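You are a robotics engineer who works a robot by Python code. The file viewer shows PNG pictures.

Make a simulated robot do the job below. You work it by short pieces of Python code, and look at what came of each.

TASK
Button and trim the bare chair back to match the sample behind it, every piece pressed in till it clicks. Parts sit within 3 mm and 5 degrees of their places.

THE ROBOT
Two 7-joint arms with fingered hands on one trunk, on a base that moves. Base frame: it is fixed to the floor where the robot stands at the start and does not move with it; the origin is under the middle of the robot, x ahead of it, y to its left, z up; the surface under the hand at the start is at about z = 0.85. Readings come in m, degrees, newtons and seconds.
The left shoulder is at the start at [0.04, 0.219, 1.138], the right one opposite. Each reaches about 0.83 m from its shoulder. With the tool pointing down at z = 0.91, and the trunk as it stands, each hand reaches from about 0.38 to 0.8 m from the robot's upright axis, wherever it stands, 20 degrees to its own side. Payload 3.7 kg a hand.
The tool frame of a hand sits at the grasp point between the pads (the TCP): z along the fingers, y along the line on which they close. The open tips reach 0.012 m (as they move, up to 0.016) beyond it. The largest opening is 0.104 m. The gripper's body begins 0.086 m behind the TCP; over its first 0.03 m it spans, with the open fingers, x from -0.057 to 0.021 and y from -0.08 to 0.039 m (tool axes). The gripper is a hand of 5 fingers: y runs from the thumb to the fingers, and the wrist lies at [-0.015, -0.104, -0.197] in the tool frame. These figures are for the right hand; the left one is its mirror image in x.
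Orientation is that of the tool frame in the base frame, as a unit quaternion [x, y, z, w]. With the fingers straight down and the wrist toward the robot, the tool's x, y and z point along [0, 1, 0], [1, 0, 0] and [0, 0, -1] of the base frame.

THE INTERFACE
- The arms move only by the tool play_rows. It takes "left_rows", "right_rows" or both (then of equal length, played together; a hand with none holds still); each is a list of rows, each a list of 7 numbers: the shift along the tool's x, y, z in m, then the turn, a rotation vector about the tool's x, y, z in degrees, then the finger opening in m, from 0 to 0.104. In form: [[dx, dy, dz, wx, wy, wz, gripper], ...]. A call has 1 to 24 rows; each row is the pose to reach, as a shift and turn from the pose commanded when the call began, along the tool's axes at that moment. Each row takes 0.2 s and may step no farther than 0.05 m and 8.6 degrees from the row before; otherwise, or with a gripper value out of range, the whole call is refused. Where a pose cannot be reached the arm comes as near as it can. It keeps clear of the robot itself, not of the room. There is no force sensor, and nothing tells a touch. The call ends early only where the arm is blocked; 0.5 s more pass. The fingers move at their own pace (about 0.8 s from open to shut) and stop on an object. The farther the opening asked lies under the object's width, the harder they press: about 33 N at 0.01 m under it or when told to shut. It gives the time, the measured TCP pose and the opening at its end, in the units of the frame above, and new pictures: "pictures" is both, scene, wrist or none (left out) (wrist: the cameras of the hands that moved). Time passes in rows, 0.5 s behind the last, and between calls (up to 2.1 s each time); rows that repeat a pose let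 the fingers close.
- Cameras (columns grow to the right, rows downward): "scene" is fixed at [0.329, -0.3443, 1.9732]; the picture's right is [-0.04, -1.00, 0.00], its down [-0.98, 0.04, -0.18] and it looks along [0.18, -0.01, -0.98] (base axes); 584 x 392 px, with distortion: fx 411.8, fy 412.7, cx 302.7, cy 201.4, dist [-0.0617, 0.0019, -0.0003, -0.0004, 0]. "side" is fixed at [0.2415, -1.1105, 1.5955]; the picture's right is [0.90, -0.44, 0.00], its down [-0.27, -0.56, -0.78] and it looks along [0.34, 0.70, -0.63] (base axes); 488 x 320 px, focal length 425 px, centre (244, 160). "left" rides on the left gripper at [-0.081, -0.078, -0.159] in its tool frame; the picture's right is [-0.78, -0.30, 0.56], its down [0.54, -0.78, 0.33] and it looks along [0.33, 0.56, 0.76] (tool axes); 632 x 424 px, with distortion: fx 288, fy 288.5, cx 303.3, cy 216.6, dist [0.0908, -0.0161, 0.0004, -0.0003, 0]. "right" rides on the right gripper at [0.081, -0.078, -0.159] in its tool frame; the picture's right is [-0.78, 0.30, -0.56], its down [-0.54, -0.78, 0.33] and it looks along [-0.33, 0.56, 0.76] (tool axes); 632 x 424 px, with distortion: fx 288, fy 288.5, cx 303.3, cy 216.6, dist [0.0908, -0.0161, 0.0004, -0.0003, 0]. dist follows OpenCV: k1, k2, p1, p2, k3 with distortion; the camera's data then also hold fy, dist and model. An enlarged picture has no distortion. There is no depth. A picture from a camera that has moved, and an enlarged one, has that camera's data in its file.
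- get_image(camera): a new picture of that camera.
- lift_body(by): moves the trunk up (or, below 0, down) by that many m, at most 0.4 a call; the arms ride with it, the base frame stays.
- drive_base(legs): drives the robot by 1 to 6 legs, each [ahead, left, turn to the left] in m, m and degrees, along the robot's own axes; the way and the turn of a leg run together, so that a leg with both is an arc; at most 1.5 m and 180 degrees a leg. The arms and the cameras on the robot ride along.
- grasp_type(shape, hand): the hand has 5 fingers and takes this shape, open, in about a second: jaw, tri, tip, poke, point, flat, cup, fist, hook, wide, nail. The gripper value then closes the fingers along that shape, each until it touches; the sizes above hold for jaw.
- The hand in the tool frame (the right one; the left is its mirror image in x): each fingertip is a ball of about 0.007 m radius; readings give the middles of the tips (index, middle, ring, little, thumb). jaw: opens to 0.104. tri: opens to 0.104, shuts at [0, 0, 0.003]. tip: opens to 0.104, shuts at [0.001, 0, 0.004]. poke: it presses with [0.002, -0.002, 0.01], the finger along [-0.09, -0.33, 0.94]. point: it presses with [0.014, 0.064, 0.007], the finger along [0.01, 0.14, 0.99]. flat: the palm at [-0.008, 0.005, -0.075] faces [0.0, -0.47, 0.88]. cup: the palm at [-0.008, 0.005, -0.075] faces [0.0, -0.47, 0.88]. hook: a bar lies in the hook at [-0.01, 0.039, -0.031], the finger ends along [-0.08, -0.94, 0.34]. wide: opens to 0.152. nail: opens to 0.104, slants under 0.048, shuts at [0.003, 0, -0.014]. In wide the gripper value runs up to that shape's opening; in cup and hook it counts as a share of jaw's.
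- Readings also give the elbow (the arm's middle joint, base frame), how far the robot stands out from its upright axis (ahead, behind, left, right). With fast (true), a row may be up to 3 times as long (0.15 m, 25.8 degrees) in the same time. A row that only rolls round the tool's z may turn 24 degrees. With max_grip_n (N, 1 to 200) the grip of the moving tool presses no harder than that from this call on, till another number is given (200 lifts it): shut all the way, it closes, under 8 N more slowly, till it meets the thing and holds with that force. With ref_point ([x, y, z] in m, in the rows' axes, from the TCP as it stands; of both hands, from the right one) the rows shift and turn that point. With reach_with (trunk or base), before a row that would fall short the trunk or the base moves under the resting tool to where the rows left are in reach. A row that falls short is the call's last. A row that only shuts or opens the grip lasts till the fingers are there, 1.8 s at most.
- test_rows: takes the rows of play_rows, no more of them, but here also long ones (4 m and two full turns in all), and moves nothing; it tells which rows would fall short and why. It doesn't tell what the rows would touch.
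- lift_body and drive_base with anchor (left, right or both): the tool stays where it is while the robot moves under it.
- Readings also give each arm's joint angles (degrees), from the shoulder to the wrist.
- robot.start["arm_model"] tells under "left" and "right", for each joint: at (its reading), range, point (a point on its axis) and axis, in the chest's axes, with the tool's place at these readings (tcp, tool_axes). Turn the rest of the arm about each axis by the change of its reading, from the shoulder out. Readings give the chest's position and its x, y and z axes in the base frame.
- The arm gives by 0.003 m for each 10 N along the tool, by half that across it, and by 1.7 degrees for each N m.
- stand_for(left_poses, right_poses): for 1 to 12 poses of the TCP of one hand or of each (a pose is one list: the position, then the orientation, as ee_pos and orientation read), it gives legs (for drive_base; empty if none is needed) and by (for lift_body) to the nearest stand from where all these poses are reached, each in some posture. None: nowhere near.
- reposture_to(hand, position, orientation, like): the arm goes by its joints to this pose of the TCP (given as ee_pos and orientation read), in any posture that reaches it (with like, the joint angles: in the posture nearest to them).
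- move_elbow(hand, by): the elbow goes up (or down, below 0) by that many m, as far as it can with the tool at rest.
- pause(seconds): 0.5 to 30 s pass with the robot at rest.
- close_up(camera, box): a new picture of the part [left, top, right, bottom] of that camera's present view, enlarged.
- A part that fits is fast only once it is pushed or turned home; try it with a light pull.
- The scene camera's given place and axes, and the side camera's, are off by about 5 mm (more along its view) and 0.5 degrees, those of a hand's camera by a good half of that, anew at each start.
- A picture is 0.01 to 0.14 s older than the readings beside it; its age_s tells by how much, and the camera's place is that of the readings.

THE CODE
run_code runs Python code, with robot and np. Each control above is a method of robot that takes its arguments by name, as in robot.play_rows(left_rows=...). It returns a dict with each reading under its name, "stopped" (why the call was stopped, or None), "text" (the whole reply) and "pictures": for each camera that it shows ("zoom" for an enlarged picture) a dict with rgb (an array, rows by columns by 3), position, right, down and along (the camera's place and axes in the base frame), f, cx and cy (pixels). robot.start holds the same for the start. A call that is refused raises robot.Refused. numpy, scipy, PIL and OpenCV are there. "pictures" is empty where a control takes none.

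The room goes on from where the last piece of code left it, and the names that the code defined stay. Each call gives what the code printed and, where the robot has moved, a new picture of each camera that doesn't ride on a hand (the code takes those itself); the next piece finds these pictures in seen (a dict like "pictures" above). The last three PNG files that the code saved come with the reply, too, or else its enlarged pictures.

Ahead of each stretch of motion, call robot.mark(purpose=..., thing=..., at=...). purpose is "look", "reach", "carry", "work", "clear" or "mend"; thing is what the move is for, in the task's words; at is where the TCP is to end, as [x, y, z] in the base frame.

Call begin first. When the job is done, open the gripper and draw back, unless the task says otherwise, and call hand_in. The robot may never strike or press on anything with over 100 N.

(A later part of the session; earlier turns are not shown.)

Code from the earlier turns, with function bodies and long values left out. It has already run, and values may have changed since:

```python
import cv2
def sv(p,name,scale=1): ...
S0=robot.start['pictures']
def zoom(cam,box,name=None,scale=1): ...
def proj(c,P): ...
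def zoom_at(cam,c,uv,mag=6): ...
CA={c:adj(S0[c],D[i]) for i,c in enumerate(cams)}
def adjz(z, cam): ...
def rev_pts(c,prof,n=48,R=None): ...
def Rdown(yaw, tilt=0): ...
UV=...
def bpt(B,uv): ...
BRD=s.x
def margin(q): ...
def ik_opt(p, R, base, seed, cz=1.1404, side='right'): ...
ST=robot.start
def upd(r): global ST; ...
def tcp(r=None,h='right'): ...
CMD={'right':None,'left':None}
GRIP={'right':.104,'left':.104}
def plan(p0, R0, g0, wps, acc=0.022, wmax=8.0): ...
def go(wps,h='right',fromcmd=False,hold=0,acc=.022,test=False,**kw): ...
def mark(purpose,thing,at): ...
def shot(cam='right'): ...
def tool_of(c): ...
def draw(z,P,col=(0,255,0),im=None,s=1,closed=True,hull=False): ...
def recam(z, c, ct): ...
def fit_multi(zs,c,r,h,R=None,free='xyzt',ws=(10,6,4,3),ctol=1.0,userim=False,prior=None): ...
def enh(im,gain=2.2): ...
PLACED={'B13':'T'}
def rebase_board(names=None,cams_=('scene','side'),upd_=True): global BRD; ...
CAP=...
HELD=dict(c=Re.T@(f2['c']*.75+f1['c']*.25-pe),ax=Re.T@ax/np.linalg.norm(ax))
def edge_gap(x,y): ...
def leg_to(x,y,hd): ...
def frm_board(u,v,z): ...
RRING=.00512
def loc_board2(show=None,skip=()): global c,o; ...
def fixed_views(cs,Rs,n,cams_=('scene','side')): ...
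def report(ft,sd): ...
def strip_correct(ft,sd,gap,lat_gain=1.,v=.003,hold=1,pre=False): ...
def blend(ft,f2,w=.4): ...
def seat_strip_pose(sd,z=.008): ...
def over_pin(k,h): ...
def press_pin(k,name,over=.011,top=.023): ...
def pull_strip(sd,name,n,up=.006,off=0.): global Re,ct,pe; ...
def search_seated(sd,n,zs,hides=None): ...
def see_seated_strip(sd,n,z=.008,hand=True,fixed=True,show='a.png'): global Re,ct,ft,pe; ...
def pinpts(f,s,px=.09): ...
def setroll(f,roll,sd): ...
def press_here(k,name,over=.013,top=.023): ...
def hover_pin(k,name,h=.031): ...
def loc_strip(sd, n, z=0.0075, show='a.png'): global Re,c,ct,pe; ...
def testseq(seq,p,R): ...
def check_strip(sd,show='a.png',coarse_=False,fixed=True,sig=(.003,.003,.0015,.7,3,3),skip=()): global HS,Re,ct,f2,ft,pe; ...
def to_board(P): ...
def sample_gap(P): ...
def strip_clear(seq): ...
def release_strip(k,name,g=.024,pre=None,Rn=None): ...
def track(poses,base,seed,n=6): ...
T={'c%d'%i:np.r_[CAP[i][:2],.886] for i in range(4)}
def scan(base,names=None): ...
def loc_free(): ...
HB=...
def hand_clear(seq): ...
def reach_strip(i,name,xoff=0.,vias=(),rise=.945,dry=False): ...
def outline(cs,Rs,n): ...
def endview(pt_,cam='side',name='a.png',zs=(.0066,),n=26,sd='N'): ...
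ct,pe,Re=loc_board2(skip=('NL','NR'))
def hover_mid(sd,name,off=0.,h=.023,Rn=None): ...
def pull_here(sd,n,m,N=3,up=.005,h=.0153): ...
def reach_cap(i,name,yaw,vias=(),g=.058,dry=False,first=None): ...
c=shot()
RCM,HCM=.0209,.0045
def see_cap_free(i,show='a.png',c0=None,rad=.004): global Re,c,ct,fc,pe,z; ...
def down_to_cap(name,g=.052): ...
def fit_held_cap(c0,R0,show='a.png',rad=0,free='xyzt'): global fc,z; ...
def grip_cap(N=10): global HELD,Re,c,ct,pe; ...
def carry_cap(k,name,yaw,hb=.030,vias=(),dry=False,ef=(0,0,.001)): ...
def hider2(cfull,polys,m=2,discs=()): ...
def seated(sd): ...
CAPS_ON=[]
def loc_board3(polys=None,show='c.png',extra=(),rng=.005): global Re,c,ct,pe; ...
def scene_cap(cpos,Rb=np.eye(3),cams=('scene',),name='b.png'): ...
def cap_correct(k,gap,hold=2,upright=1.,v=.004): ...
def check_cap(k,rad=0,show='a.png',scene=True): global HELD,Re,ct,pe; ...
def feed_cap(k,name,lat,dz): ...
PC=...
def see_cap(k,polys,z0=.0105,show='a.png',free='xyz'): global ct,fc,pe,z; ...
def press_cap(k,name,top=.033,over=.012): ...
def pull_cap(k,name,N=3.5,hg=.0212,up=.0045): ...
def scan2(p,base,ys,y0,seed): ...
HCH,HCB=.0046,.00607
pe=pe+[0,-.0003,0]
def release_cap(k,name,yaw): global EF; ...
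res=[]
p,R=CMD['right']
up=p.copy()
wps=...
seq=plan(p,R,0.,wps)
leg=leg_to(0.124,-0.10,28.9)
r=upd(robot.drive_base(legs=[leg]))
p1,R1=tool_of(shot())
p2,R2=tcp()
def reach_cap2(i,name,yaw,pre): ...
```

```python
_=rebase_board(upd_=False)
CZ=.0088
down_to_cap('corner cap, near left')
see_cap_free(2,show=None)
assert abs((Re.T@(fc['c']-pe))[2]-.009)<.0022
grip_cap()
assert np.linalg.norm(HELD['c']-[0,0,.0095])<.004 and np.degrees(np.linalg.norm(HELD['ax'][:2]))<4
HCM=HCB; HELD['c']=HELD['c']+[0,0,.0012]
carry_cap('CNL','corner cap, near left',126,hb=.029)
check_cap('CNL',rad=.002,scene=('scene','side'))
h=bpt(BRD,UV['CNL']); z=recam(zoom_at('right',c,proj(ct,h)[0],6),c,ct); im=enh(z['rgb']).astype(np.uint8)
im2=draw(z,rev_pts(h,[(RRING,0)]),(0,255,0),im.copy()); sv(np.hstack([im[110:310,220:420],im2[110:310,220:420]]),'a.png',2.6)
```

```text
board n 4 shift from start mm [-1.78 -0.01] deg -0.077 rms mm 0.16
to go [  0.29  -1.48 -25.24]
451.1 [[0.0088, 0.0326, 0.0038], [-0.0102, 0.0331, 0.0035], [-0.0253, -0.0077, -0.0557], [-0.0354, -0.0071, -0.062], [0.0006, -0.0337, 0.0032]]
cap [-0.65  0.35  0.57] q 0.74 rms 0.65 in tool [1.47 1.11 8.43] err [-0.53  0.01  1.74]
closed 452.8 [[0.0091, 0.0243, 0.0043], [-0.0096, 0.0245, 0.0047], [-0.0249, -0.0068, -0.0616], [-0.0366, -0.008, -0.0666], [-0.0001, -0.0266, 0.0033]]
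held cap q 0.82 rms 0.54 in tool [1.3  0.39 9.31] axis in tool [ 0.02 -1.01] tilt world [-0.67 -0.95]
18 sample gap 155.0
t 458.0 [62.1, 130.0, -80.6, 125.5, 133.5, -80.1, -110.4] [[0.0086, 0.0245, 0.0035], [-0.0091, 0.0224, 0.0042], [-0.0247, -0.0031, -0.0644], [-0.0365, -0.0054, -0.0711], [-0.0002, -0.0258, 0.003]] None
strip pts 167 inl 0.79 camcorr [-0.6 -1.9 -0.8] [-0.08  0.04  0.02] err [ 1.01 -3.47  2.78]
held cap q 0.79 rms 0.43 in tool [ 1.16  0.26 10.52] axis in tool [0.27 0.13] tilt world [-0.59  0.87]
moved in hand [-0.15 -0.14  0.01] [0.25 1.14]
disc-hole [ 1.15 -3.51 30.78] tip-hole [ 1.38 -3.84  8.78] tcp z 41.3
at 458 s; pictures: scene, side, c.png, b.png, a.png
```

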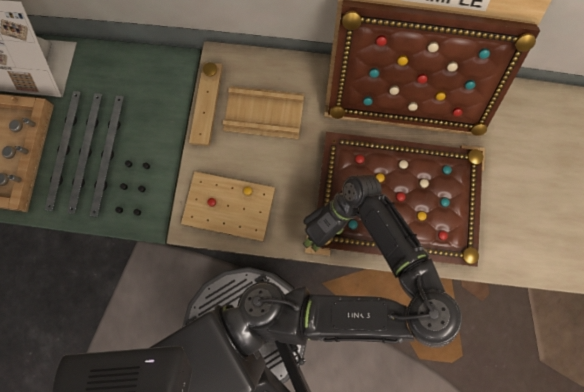

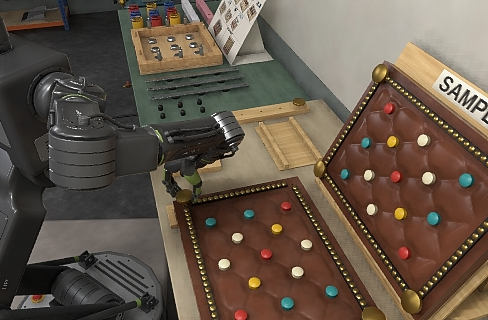

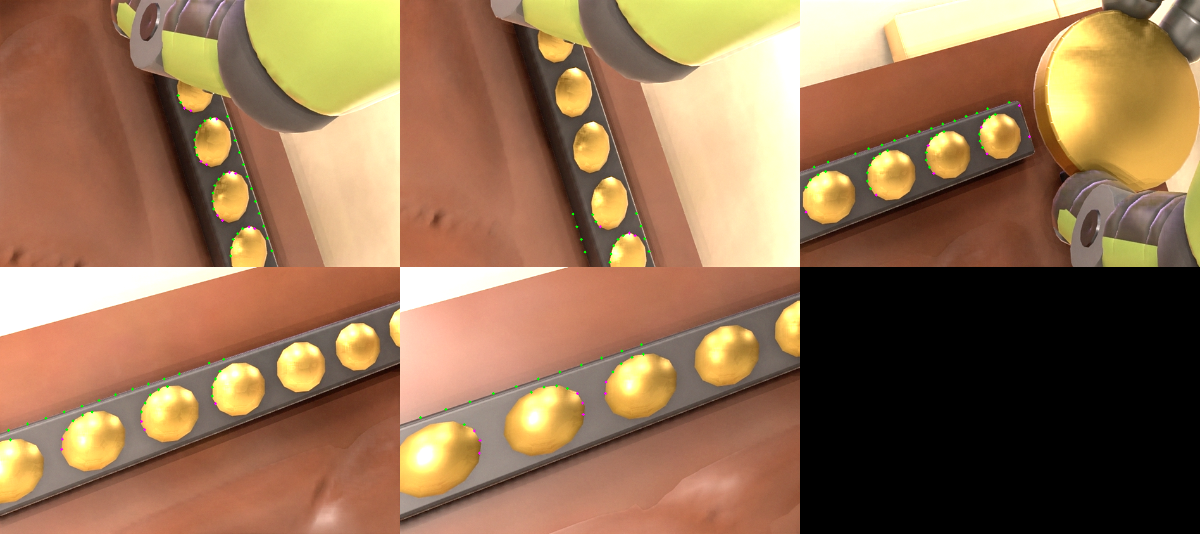

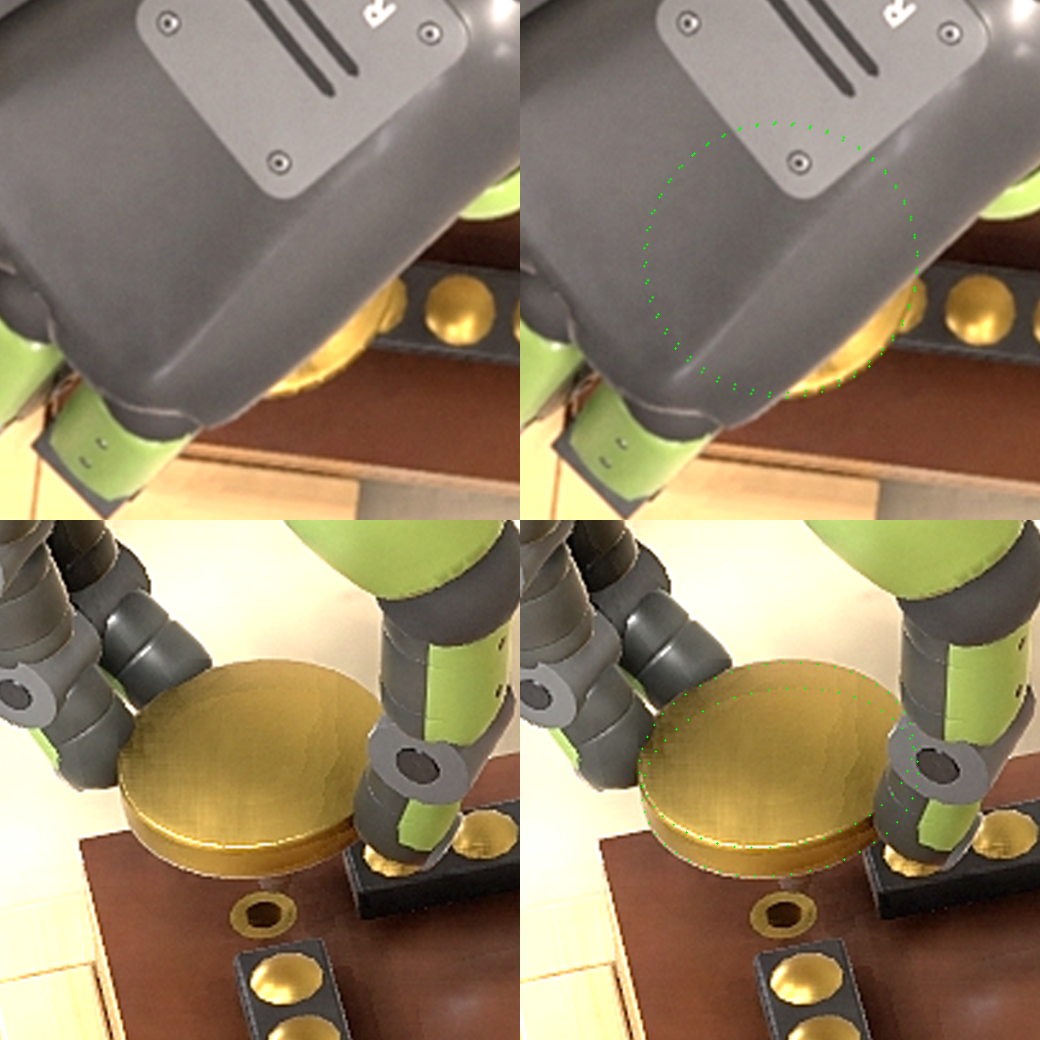

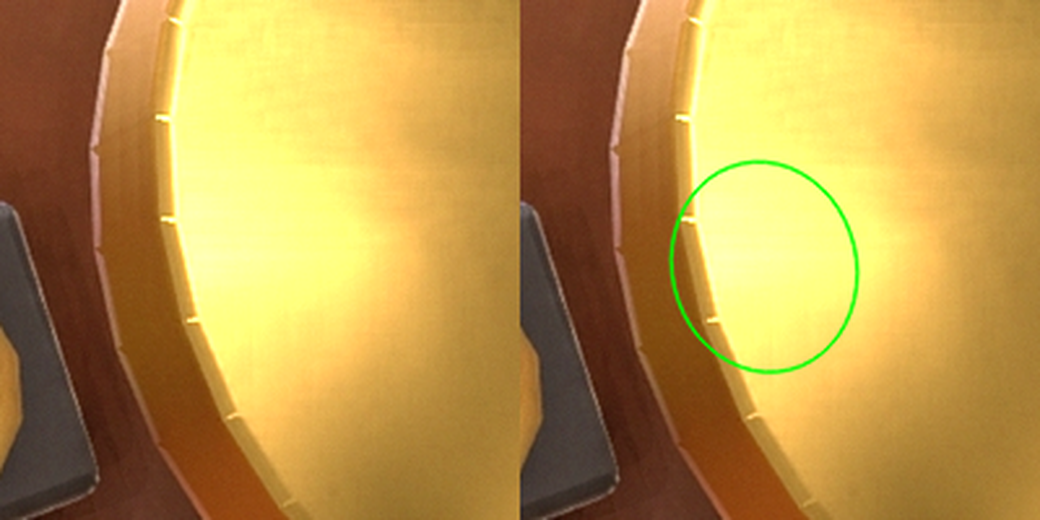

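```python
cap_correct('CNL',.002,upright=.5)
check_cap('CNL',scene=('side',))
```

```text
move [-1.21  3.6  -6.78]
t 459.1
strip pts 163 inl 0.78 camcorr [ 0.5 -1.7  0.1] [-0.05 -0.04  0.06] err [ 0.74 -1.68  3.59]
held cap q 0.80 rms 0.40 in tool [ 1.11  0.32 10.63] axis in tool [0.34 0.1 ] tilt world [-0.71  0.18]
moved in hand [-0.04  0.06  0.12] [ 0.07 -0.03]
disc-hole [-0.31  2.07 24.68] tip-hole [-0.04  2.    2.69] tcp z 35.3
at 459 s; pictures: scene, side, c.png, a.png, b.png
```

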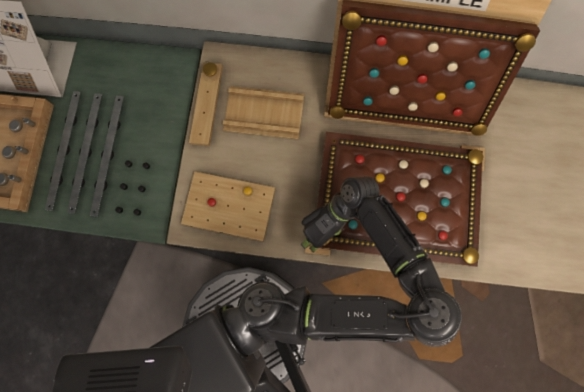

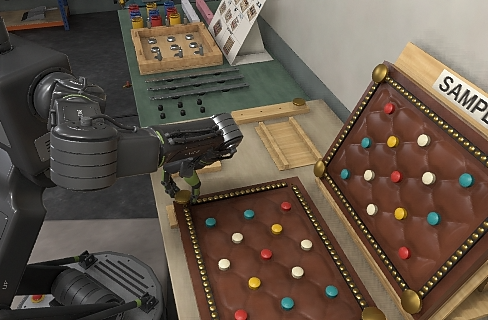

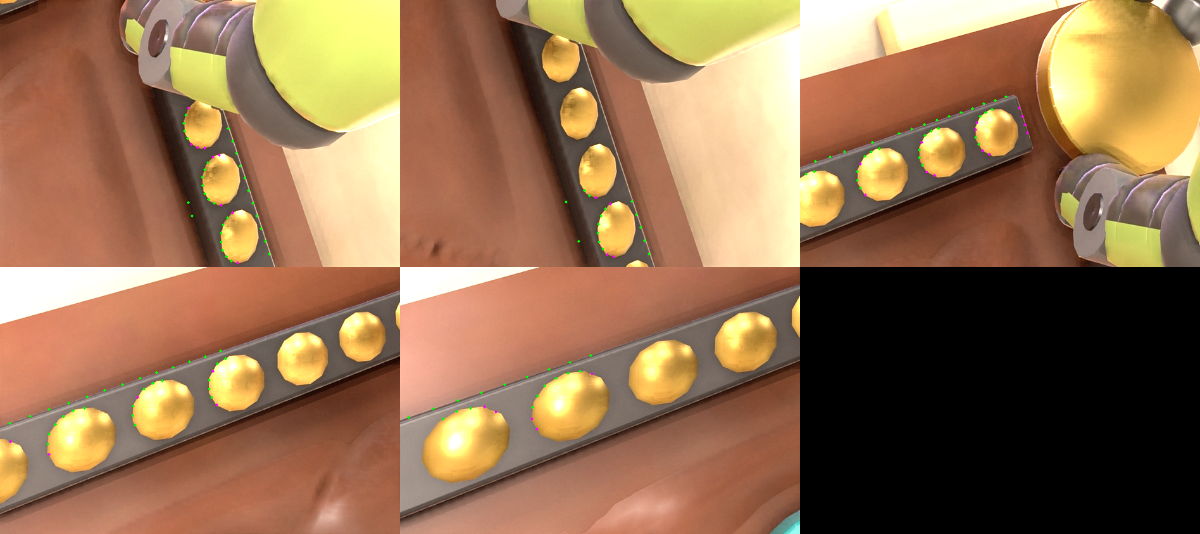

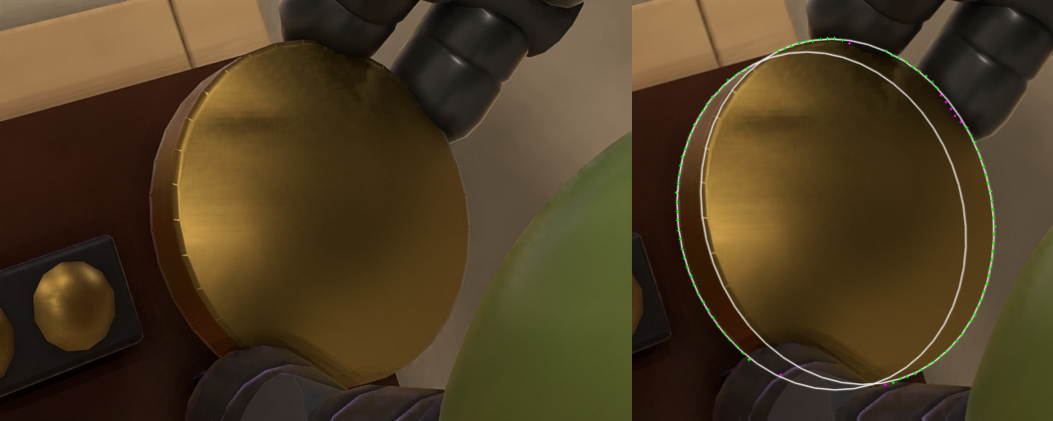

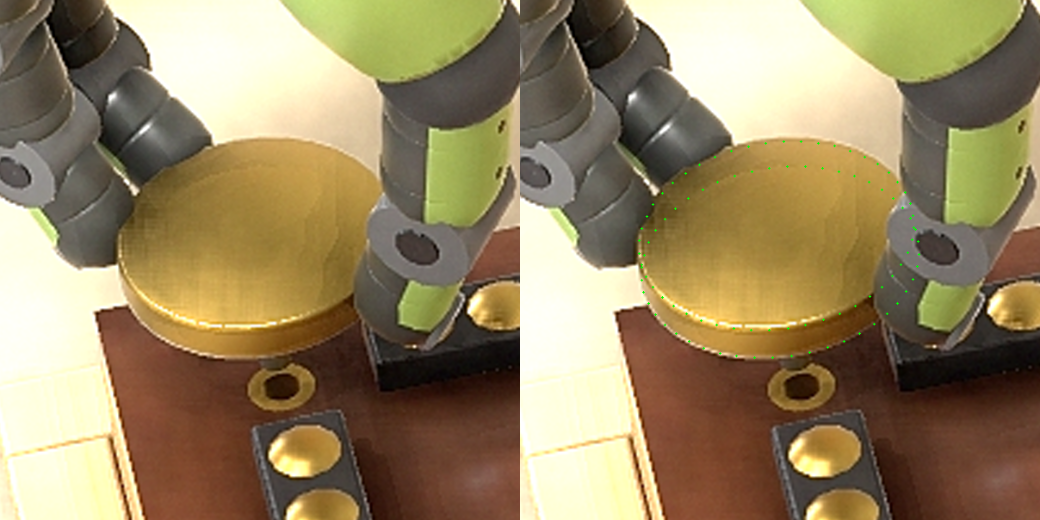

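```python
cap_correct('CNL',.0017,upright=0.,hold=1)
d_=check_cap('CNL',scene=('side',),show=None)
```

```text
move [ 0.04 -2.   -0.99]
t 459.6
strip pts 166 inl 0.83 camcorr [-0.6 -1.   0.3] [-0.03  0.01  0.1 ] err [ 0.98 -0.92  3.78]
held cap q 0.78 rms 0.46 in tool [ 1.21  0.23 10.44] axis in tool [0.2  0.23] tilt world [-0.65  0.46]
moved in hand [ 0.1  -0.09 -0.2 ] [-0.13  0.13]
disc-hole [-0.06  0.68 24.09] tip-hole [0.19 0.5  2.09] tcp z 34.5
at 460 s; pictures: scene, side, c.png, b.png
```

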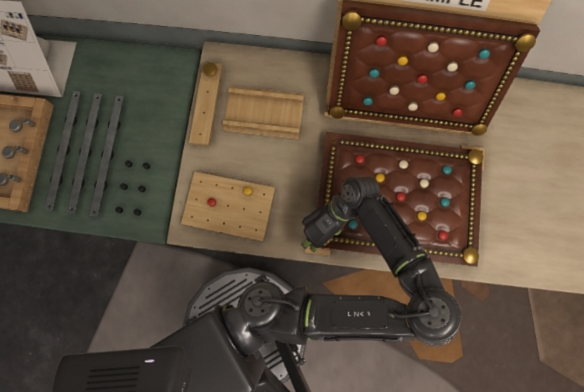

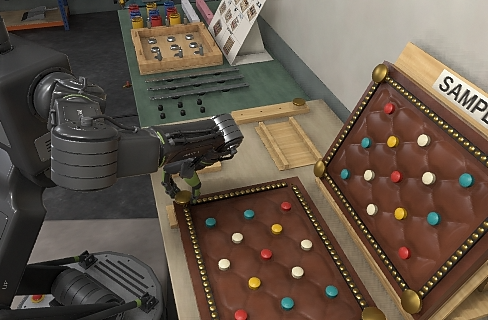

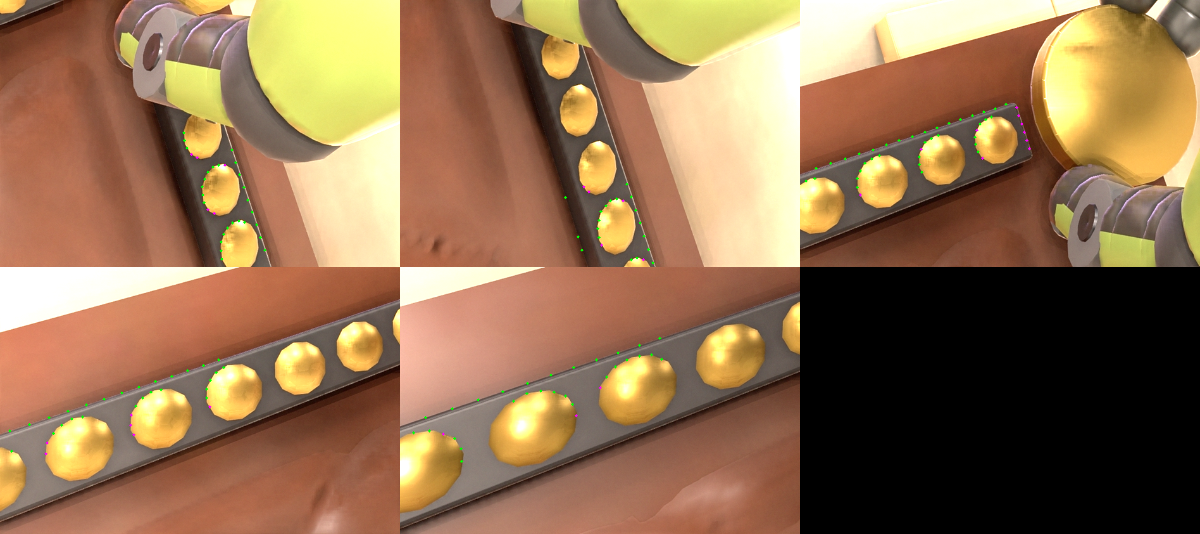

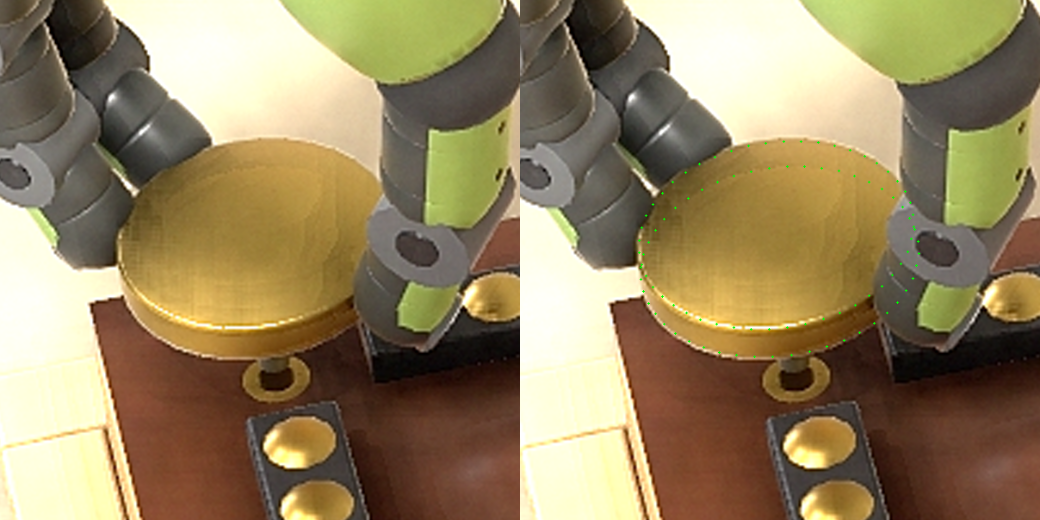

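```python
feed_cap('CNL','corner cap, near left',[0,-.0003],.0102)
d_=check_cap('CNL',scene=('side',),show=None)
```

```text
t 460.9
strip pts 146 inl 0.79 camcorr [ 0.  -0.5 -0.1] [-0.01 -0.02  0.1 ] err [ 1.84 -0.98  2.86]
held cap q 0.80 rms 0.48 in tool [ 1.61  0.06 10.05] axis in tool [-1.48  0.43] tilt world [0.52 1.44]
moved in hand [ 0.4  -0.17 -0.39] [-1.69  0.2 ]
disc-hole [ 0.58 -0.02 13.36] tip-hole [ 0.38 -0.57 -8.63] tcp z 23.4
at 461 s; pictures: scene, side, c.png, b.png
```

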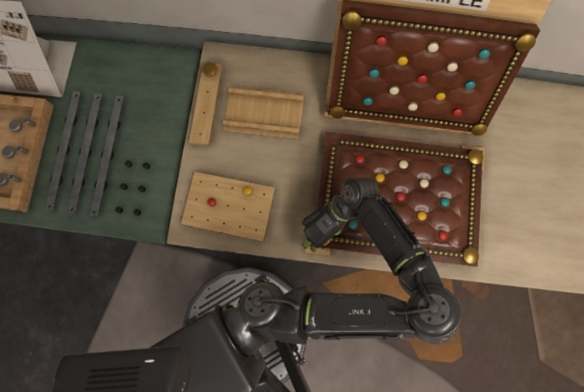

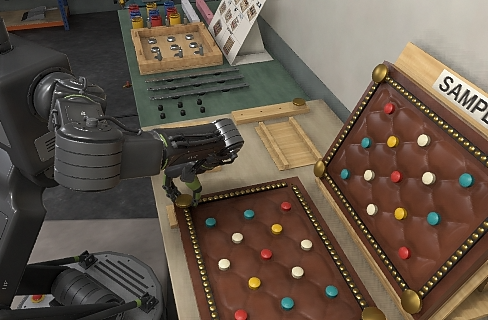

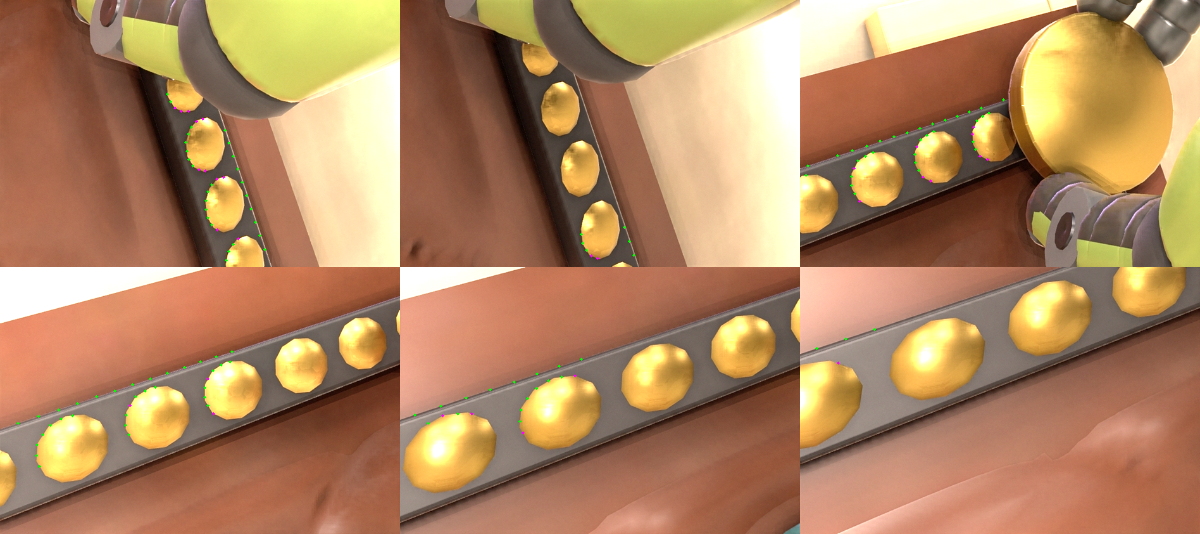

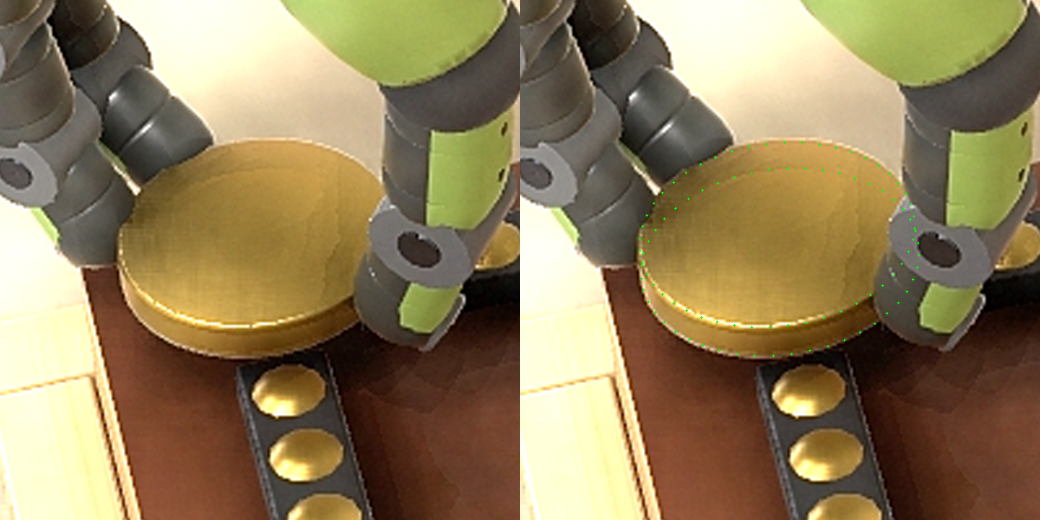

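```python
def side_h(k):
    h=bpt(BRD,UV[k]); z=adjz(zoom_at('side',S0['side'],proj(CA['side'],h+[0,0,.012])[0]),'side')
    f=fit_multi([z],h+[0,0,.0105],RCM,HCB,free='xy',ws=(4,3,2))[0]; d=f['c']-z['position']; t=((h-z['position'])[:2]@d[:2])/(d[:2]@d[:2]); print('  side cam: on axis',((z['position']+d*t-h)*1000).round(2),'q %.2f'%f['q'])
release_cap('CNL','corner cap, near left',126)
see_cap('CNL',[PC],z0=.0115,show=None); side_h('CNL')
assert np.linalg.norm((fc['c']-bpt(BRD,UV['CNL']))[:2])<.0025
press_cap('CNL','corner cap, near left',top=.0345,over=.0125)
see_cap('CNL',[PC],z0=.010); side_h('CNL')
```

```text
t 463.6 [[0.0093, 0.008, 0.0043], [-0.0098, 0.0094, 0.0043], [-0.0245, -0.0071, -0.0547], [-0.0374, -0.0081, -0.0623], [0.0001, -0.0125, 0.0045]]
strip pts 188 inl 0.87 camcorr [ 0.3 -0.8  0. ] [-0.03  0.    0.01] err [ 0.31 -1.25  3.3 ]
cap q 0.62 rms 0.54 disc-hole [3.400e-01 1.000e-02 1.124e+01] on axis [ 0.32 -0.06 11.37] tcp-hole [-1.2 -0.7 41.4]
  side cam: on axis [ 0.26 -0.07 10.86] q 0.66
pressed 465.3 [[0.0099, 0.0018, 0.0028], [-0.0088, 0.0002, 0.0022], [-0.0255, -0.0053, -0.0643], [-0.0359, -0.0068, -0.0689], [0.002, -0.0048, 0.0021]]
strip pts 183 inl 0.83 camcorr [ 1.2 -1.1  0.5] [-0.04 -0.03 -0.02] err [ 0.03 -0.57 16.55]
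cap q 0.66 rms 0.45 disc-hole [ 0.13 -0.73 10.68] on axis [ 0.26 -0.05  9.55] tcp-hole [ 0.   0.3 35.2]
  side cam: on axis [ 0.14 -0.04  9.25] q 0.73
at 465 s; pictures: scene, side, c.png, a.png
```

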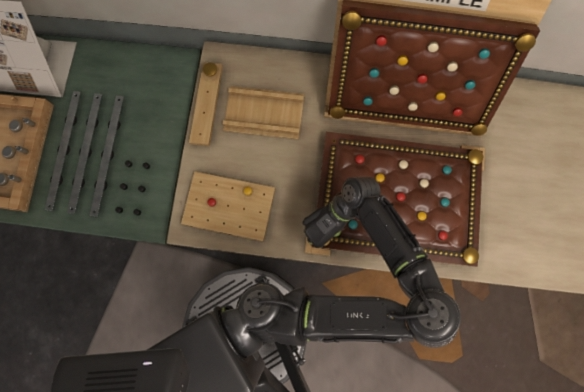

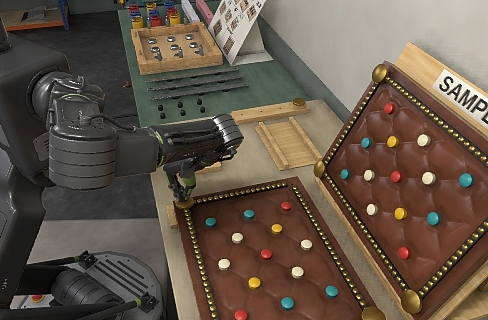

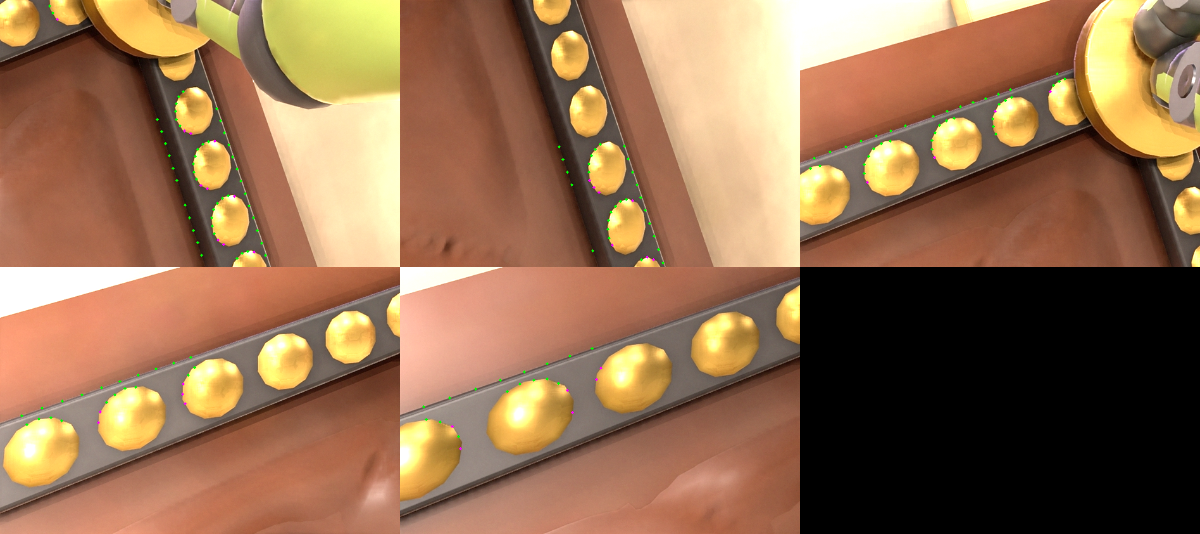

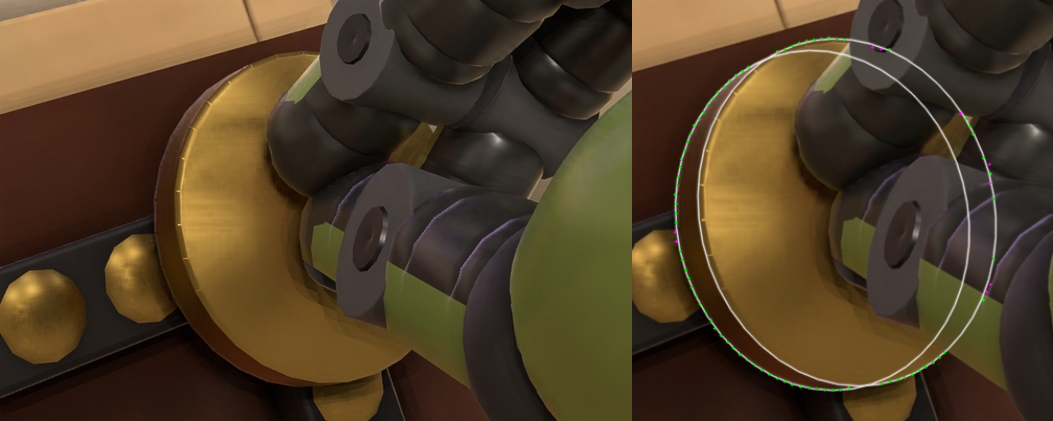

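```python
EF=np.array([0,-.001,.003])
pull_cap('CNL','corner cap, near left'); side_h('CNL')
```

```text
gripped 468.6 [[0.0077, 0.0267, 0.0041], [-0.0091, 0.0252, 0.0043], [0.0003, -0.0265, 0.0036]]
strip pts 142 inl 0.82 camcorr [ 1.1 -1.1 -0.3] [-0.03 -0.05  0.01] err [ 1.27 -0.66  3.47]
cap q 0.69 rms 0.67 disc-hole [0.08 0.26 9.03] on axis [ 0.03 -0.01  9.43] tcp-hole [ 0.9 -0.5 21.7]
pulled 469.7 [[0.0081, 0.0245, 0.0037], [-0.0091, 0.0252, 0.0043], [-0.0003, -0.0249, 0.0035]]
strip pts 144 inl 0.85 camcorr [-0.5 -1.5 -1.1] [-0.07  0.02  0.01] err [ 0.77 -1.71  3.33]
cap q 0.79 rms 0.74 disc-hole [ 0.11 -0.05  9.6 ] on axis [ 0.11 -0.02  9.55] tcp-hole [ 0.5 -1.6 26. ]
  side cam: on axis [ 0.26 -0.07  9.17] q 0.87
at 470 s; pictures: scene, side, c.png, a.png
```

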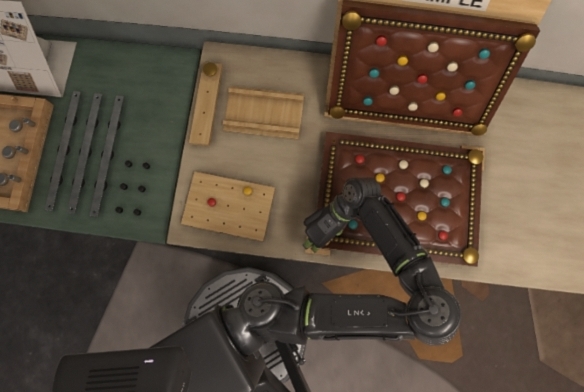

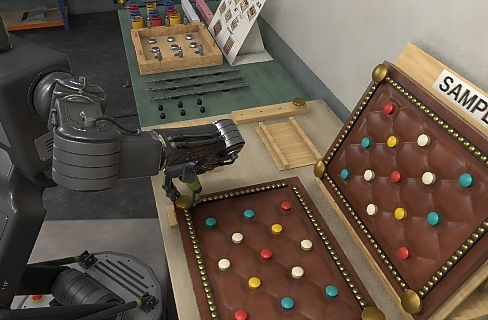

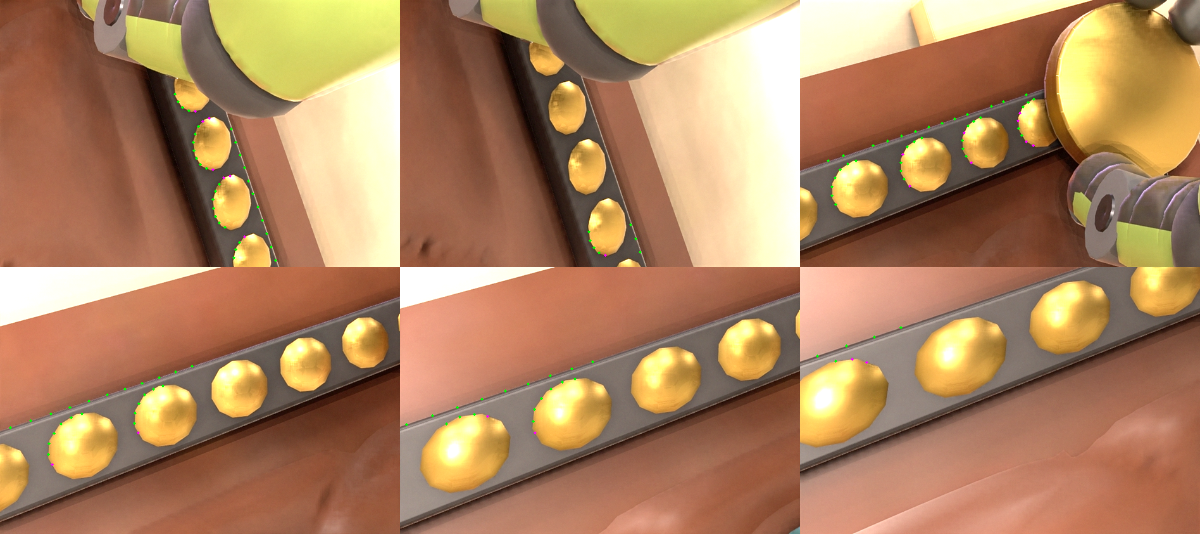

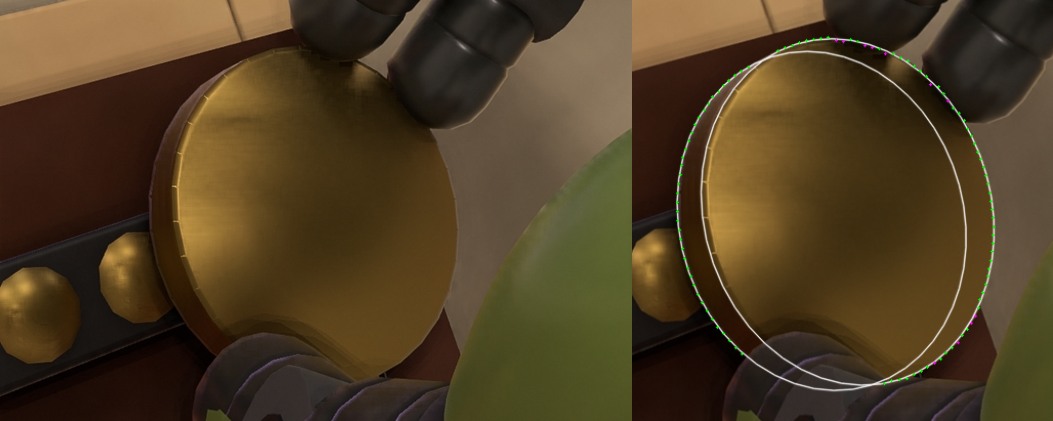

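```python
CAPS_ON.append('CNL'); PLACED['CNL']='C'
z=adjz(zoom('scene',[170,0,300,87]),'scene'); im=z['rgb'].astype(np.uint8).copy()
for du in (0,.03,.06,.09,.12):
    P=np.array([frm_board(to_board(CAP[3])[0,0]+du,v,.85) for v in np.arange(.35,.7,.01)])
    for u in proj(z,P): cv2.circle(im,tuple(np.round(u).astype(int).tolist()),1,(0,255,0),-1)
sv(im,'a.png',1.5)
R=Rdown(28); P=CAP[3]+[0,0,.009]+HB[:,:3]@R.T; print(((to_board(P)[:,0]+HB[:,3]-to_board(CAP[3])[0,0])*1000).round(0))
```

```text
[ 18.  33. -24.  28.  69.  58.  12.   3. -76.   5. -29. -86.]
at 470 s; pictures: a.png
```

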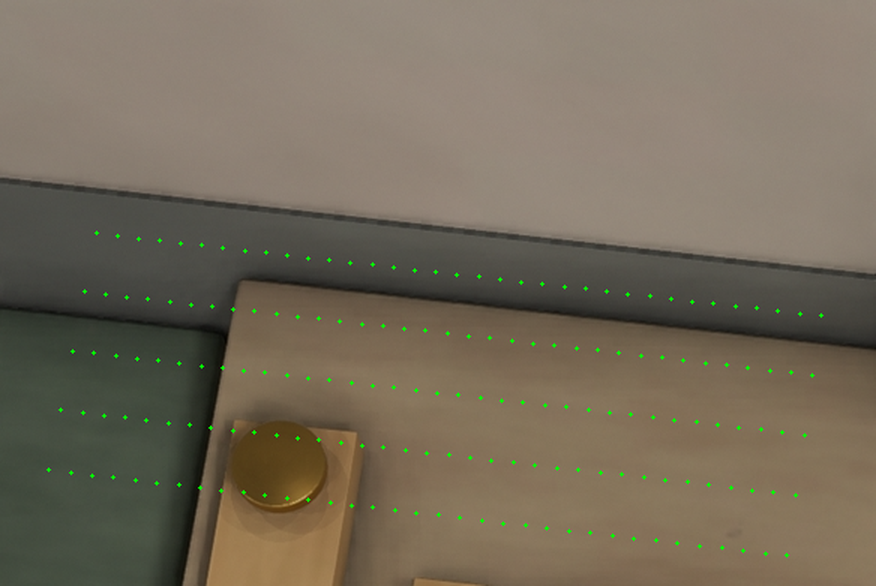

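```python
p,R=CMD['right']; up=p.copy(); up[2]=.95
reach_cap2(3,'corner cap, far left',28,[dict(p=p+[0,0,.003],g=.054,v=.003,b=.0015),dict(p=up,v=.02,b=.02)])
HCM=HCH; see_cap_free(3,rad=.006)
```

```text
17 sample gap 0.13897530692645338
t 474.4 [78.1, 34.3, -59.7, 36.9, 65.1, -58.5, 0.1] [[0.0092, 0.0367, 0.0036], [-0.0102, 0.0358, 0.0042], [-0.0246, -0.0076, -0.0566], [-0.0358, -0.0085, -0.0614], [-0.0006, -0.0374, 0.0031]]
cap [ 0.48  0.04 -0.35] q 0.73 rms 0.55 in tool [-1.19 -0.71 35.48] err [0.48 1.36 2.63]
at 474 s; pictures: scene, side, a.png
```

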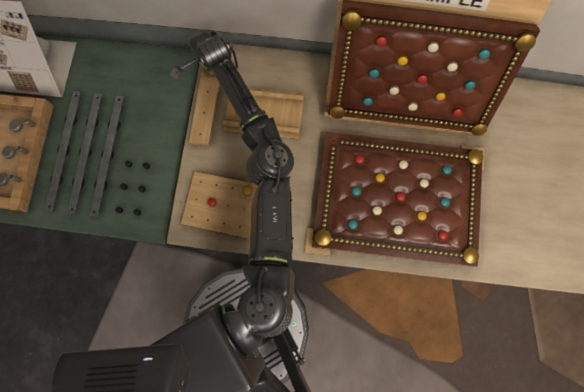

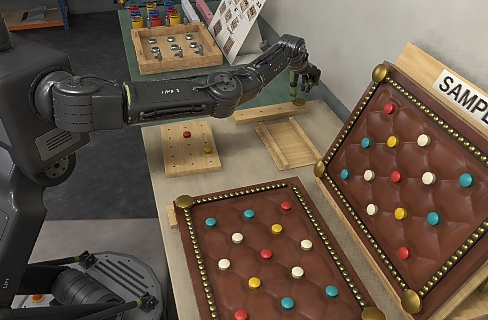

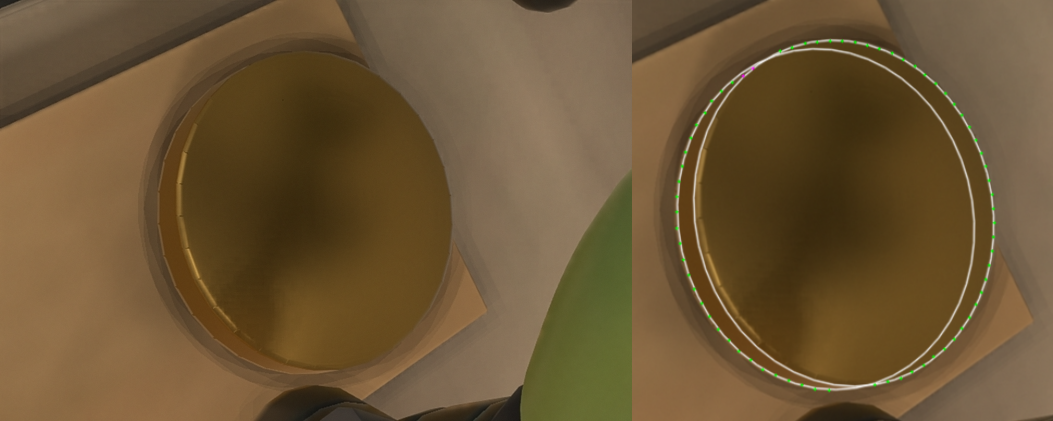

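```python
down_to_cap('corner cap, far left')
see_cap_free(3,show=None)
assert abs((Re.T@(fc['c']-pe))[2]-.009)<.0022
grip_cap()
assert np.linalg.norm(HELD['c']-[0,0,.0095])<.004 and np.degrees(np.linalg.norm(HELD['ax'][:2]))<4
HCM=HCB; HELD['c']=HELD['c']+[0,0,.0012]
vias=[dict(p=frm_board(.14,.33,.962),R=Rdown(36),v=.048,b=.05)]
p,R=CMD['right']; print(hand_clear([(bpt(BRD,UV['CFL'])+[0,0,.02],Rdown(36),0)]))
carry_cap('CFL','corner cap, far left',36,vias=vias,hb=.029,dry=True)
```

```text
to go [ -0.04  -1.68 -26.68]
475.8 [[0.0093, 0.0333, 0.0041], [-0.0088, 0.0332, 0.004], [-0.0246, -0.0076, -0.0566], [-0.0358, -0.0085, -0.0614], [-0.0004, -0.0322, 0.0024]]
cap [-0.5  -1.09  0.36] q 0.69 rms 0.67 in tool [1.31 0.66 7.19] err [-0.44 -0.9   1.73]
closed 477.1 [[0.0084, 0.0249, 0.003], [-0.0084, 0.024, 0.0046], [-0.0254, -0.0069, -0.0585], [-0.0356, -0.0088, -0.065], [-0.0003, -0.026, 0.0027]]
held cap q 0.85 rms 0.55 in tool [0.99 0.5  8.02] axis in tool [ 1.39 -0.83] tilt world [-1.52  0.72]
[0.01733179]
16 sample gap 22.0
at 477 s; pictures: scene, side, a.png
```

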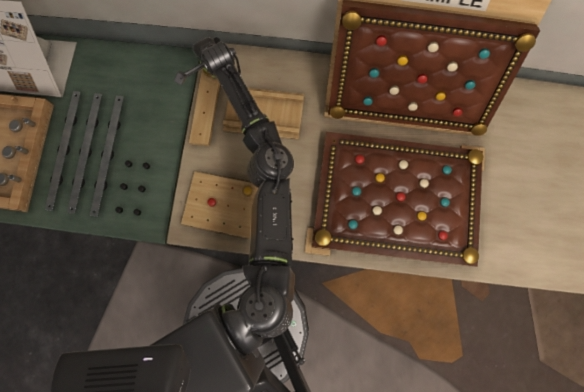

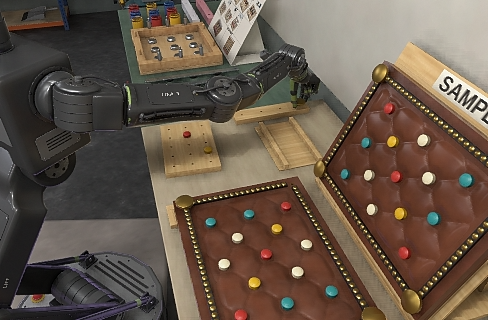

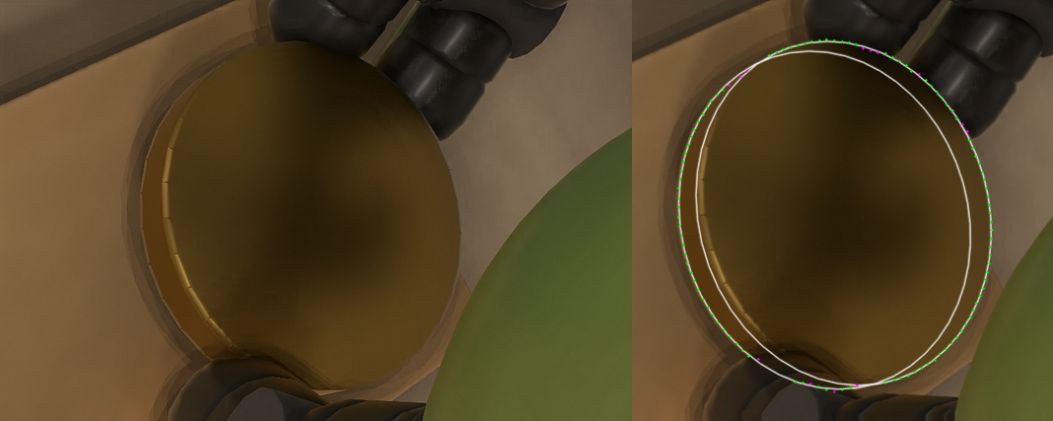

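```python
carry_cap('CFL','corner cap, far left',36,vias=vias,hb=.029)
d_=check_cap('CFL',rad=.002,scene=('scene','side'))
```

```text
16 sample gap 22.0
t 481.8 [65.1, 110.6, -77.4, 95.9, 115.9, -46.1, -29.8] [[0.009, 0.0246, 0.0037], [-0.0084, 0.024, 0.0046], [-0.0249, -0.0033, -0.0661], [-0.0367, -0.0059, -0.0699], [-0.0003, -0.026, 0.0027]] None
strip pts 186 inl 0.75 camcorr [-0.2 -1.1  0.2] [-0.03  0.02 -0.07] err [-2.17 -1.37  2.78]
held cap q 0.84 rms 0.43 in tool [0.6  0.65 9.01] axis in tool [3.08 1.56] tilt world [0.88 3.03]
moved in hand [-0.4   0.15 -0.22] [1.7 2.4]
disc-hole [-1.8  -1.64 30.98] tip-hole [-2.14 -2.8   9.01] tcp z 40.0
at 482 s; pictures: scene, side, c.png, a.png, b.png
```

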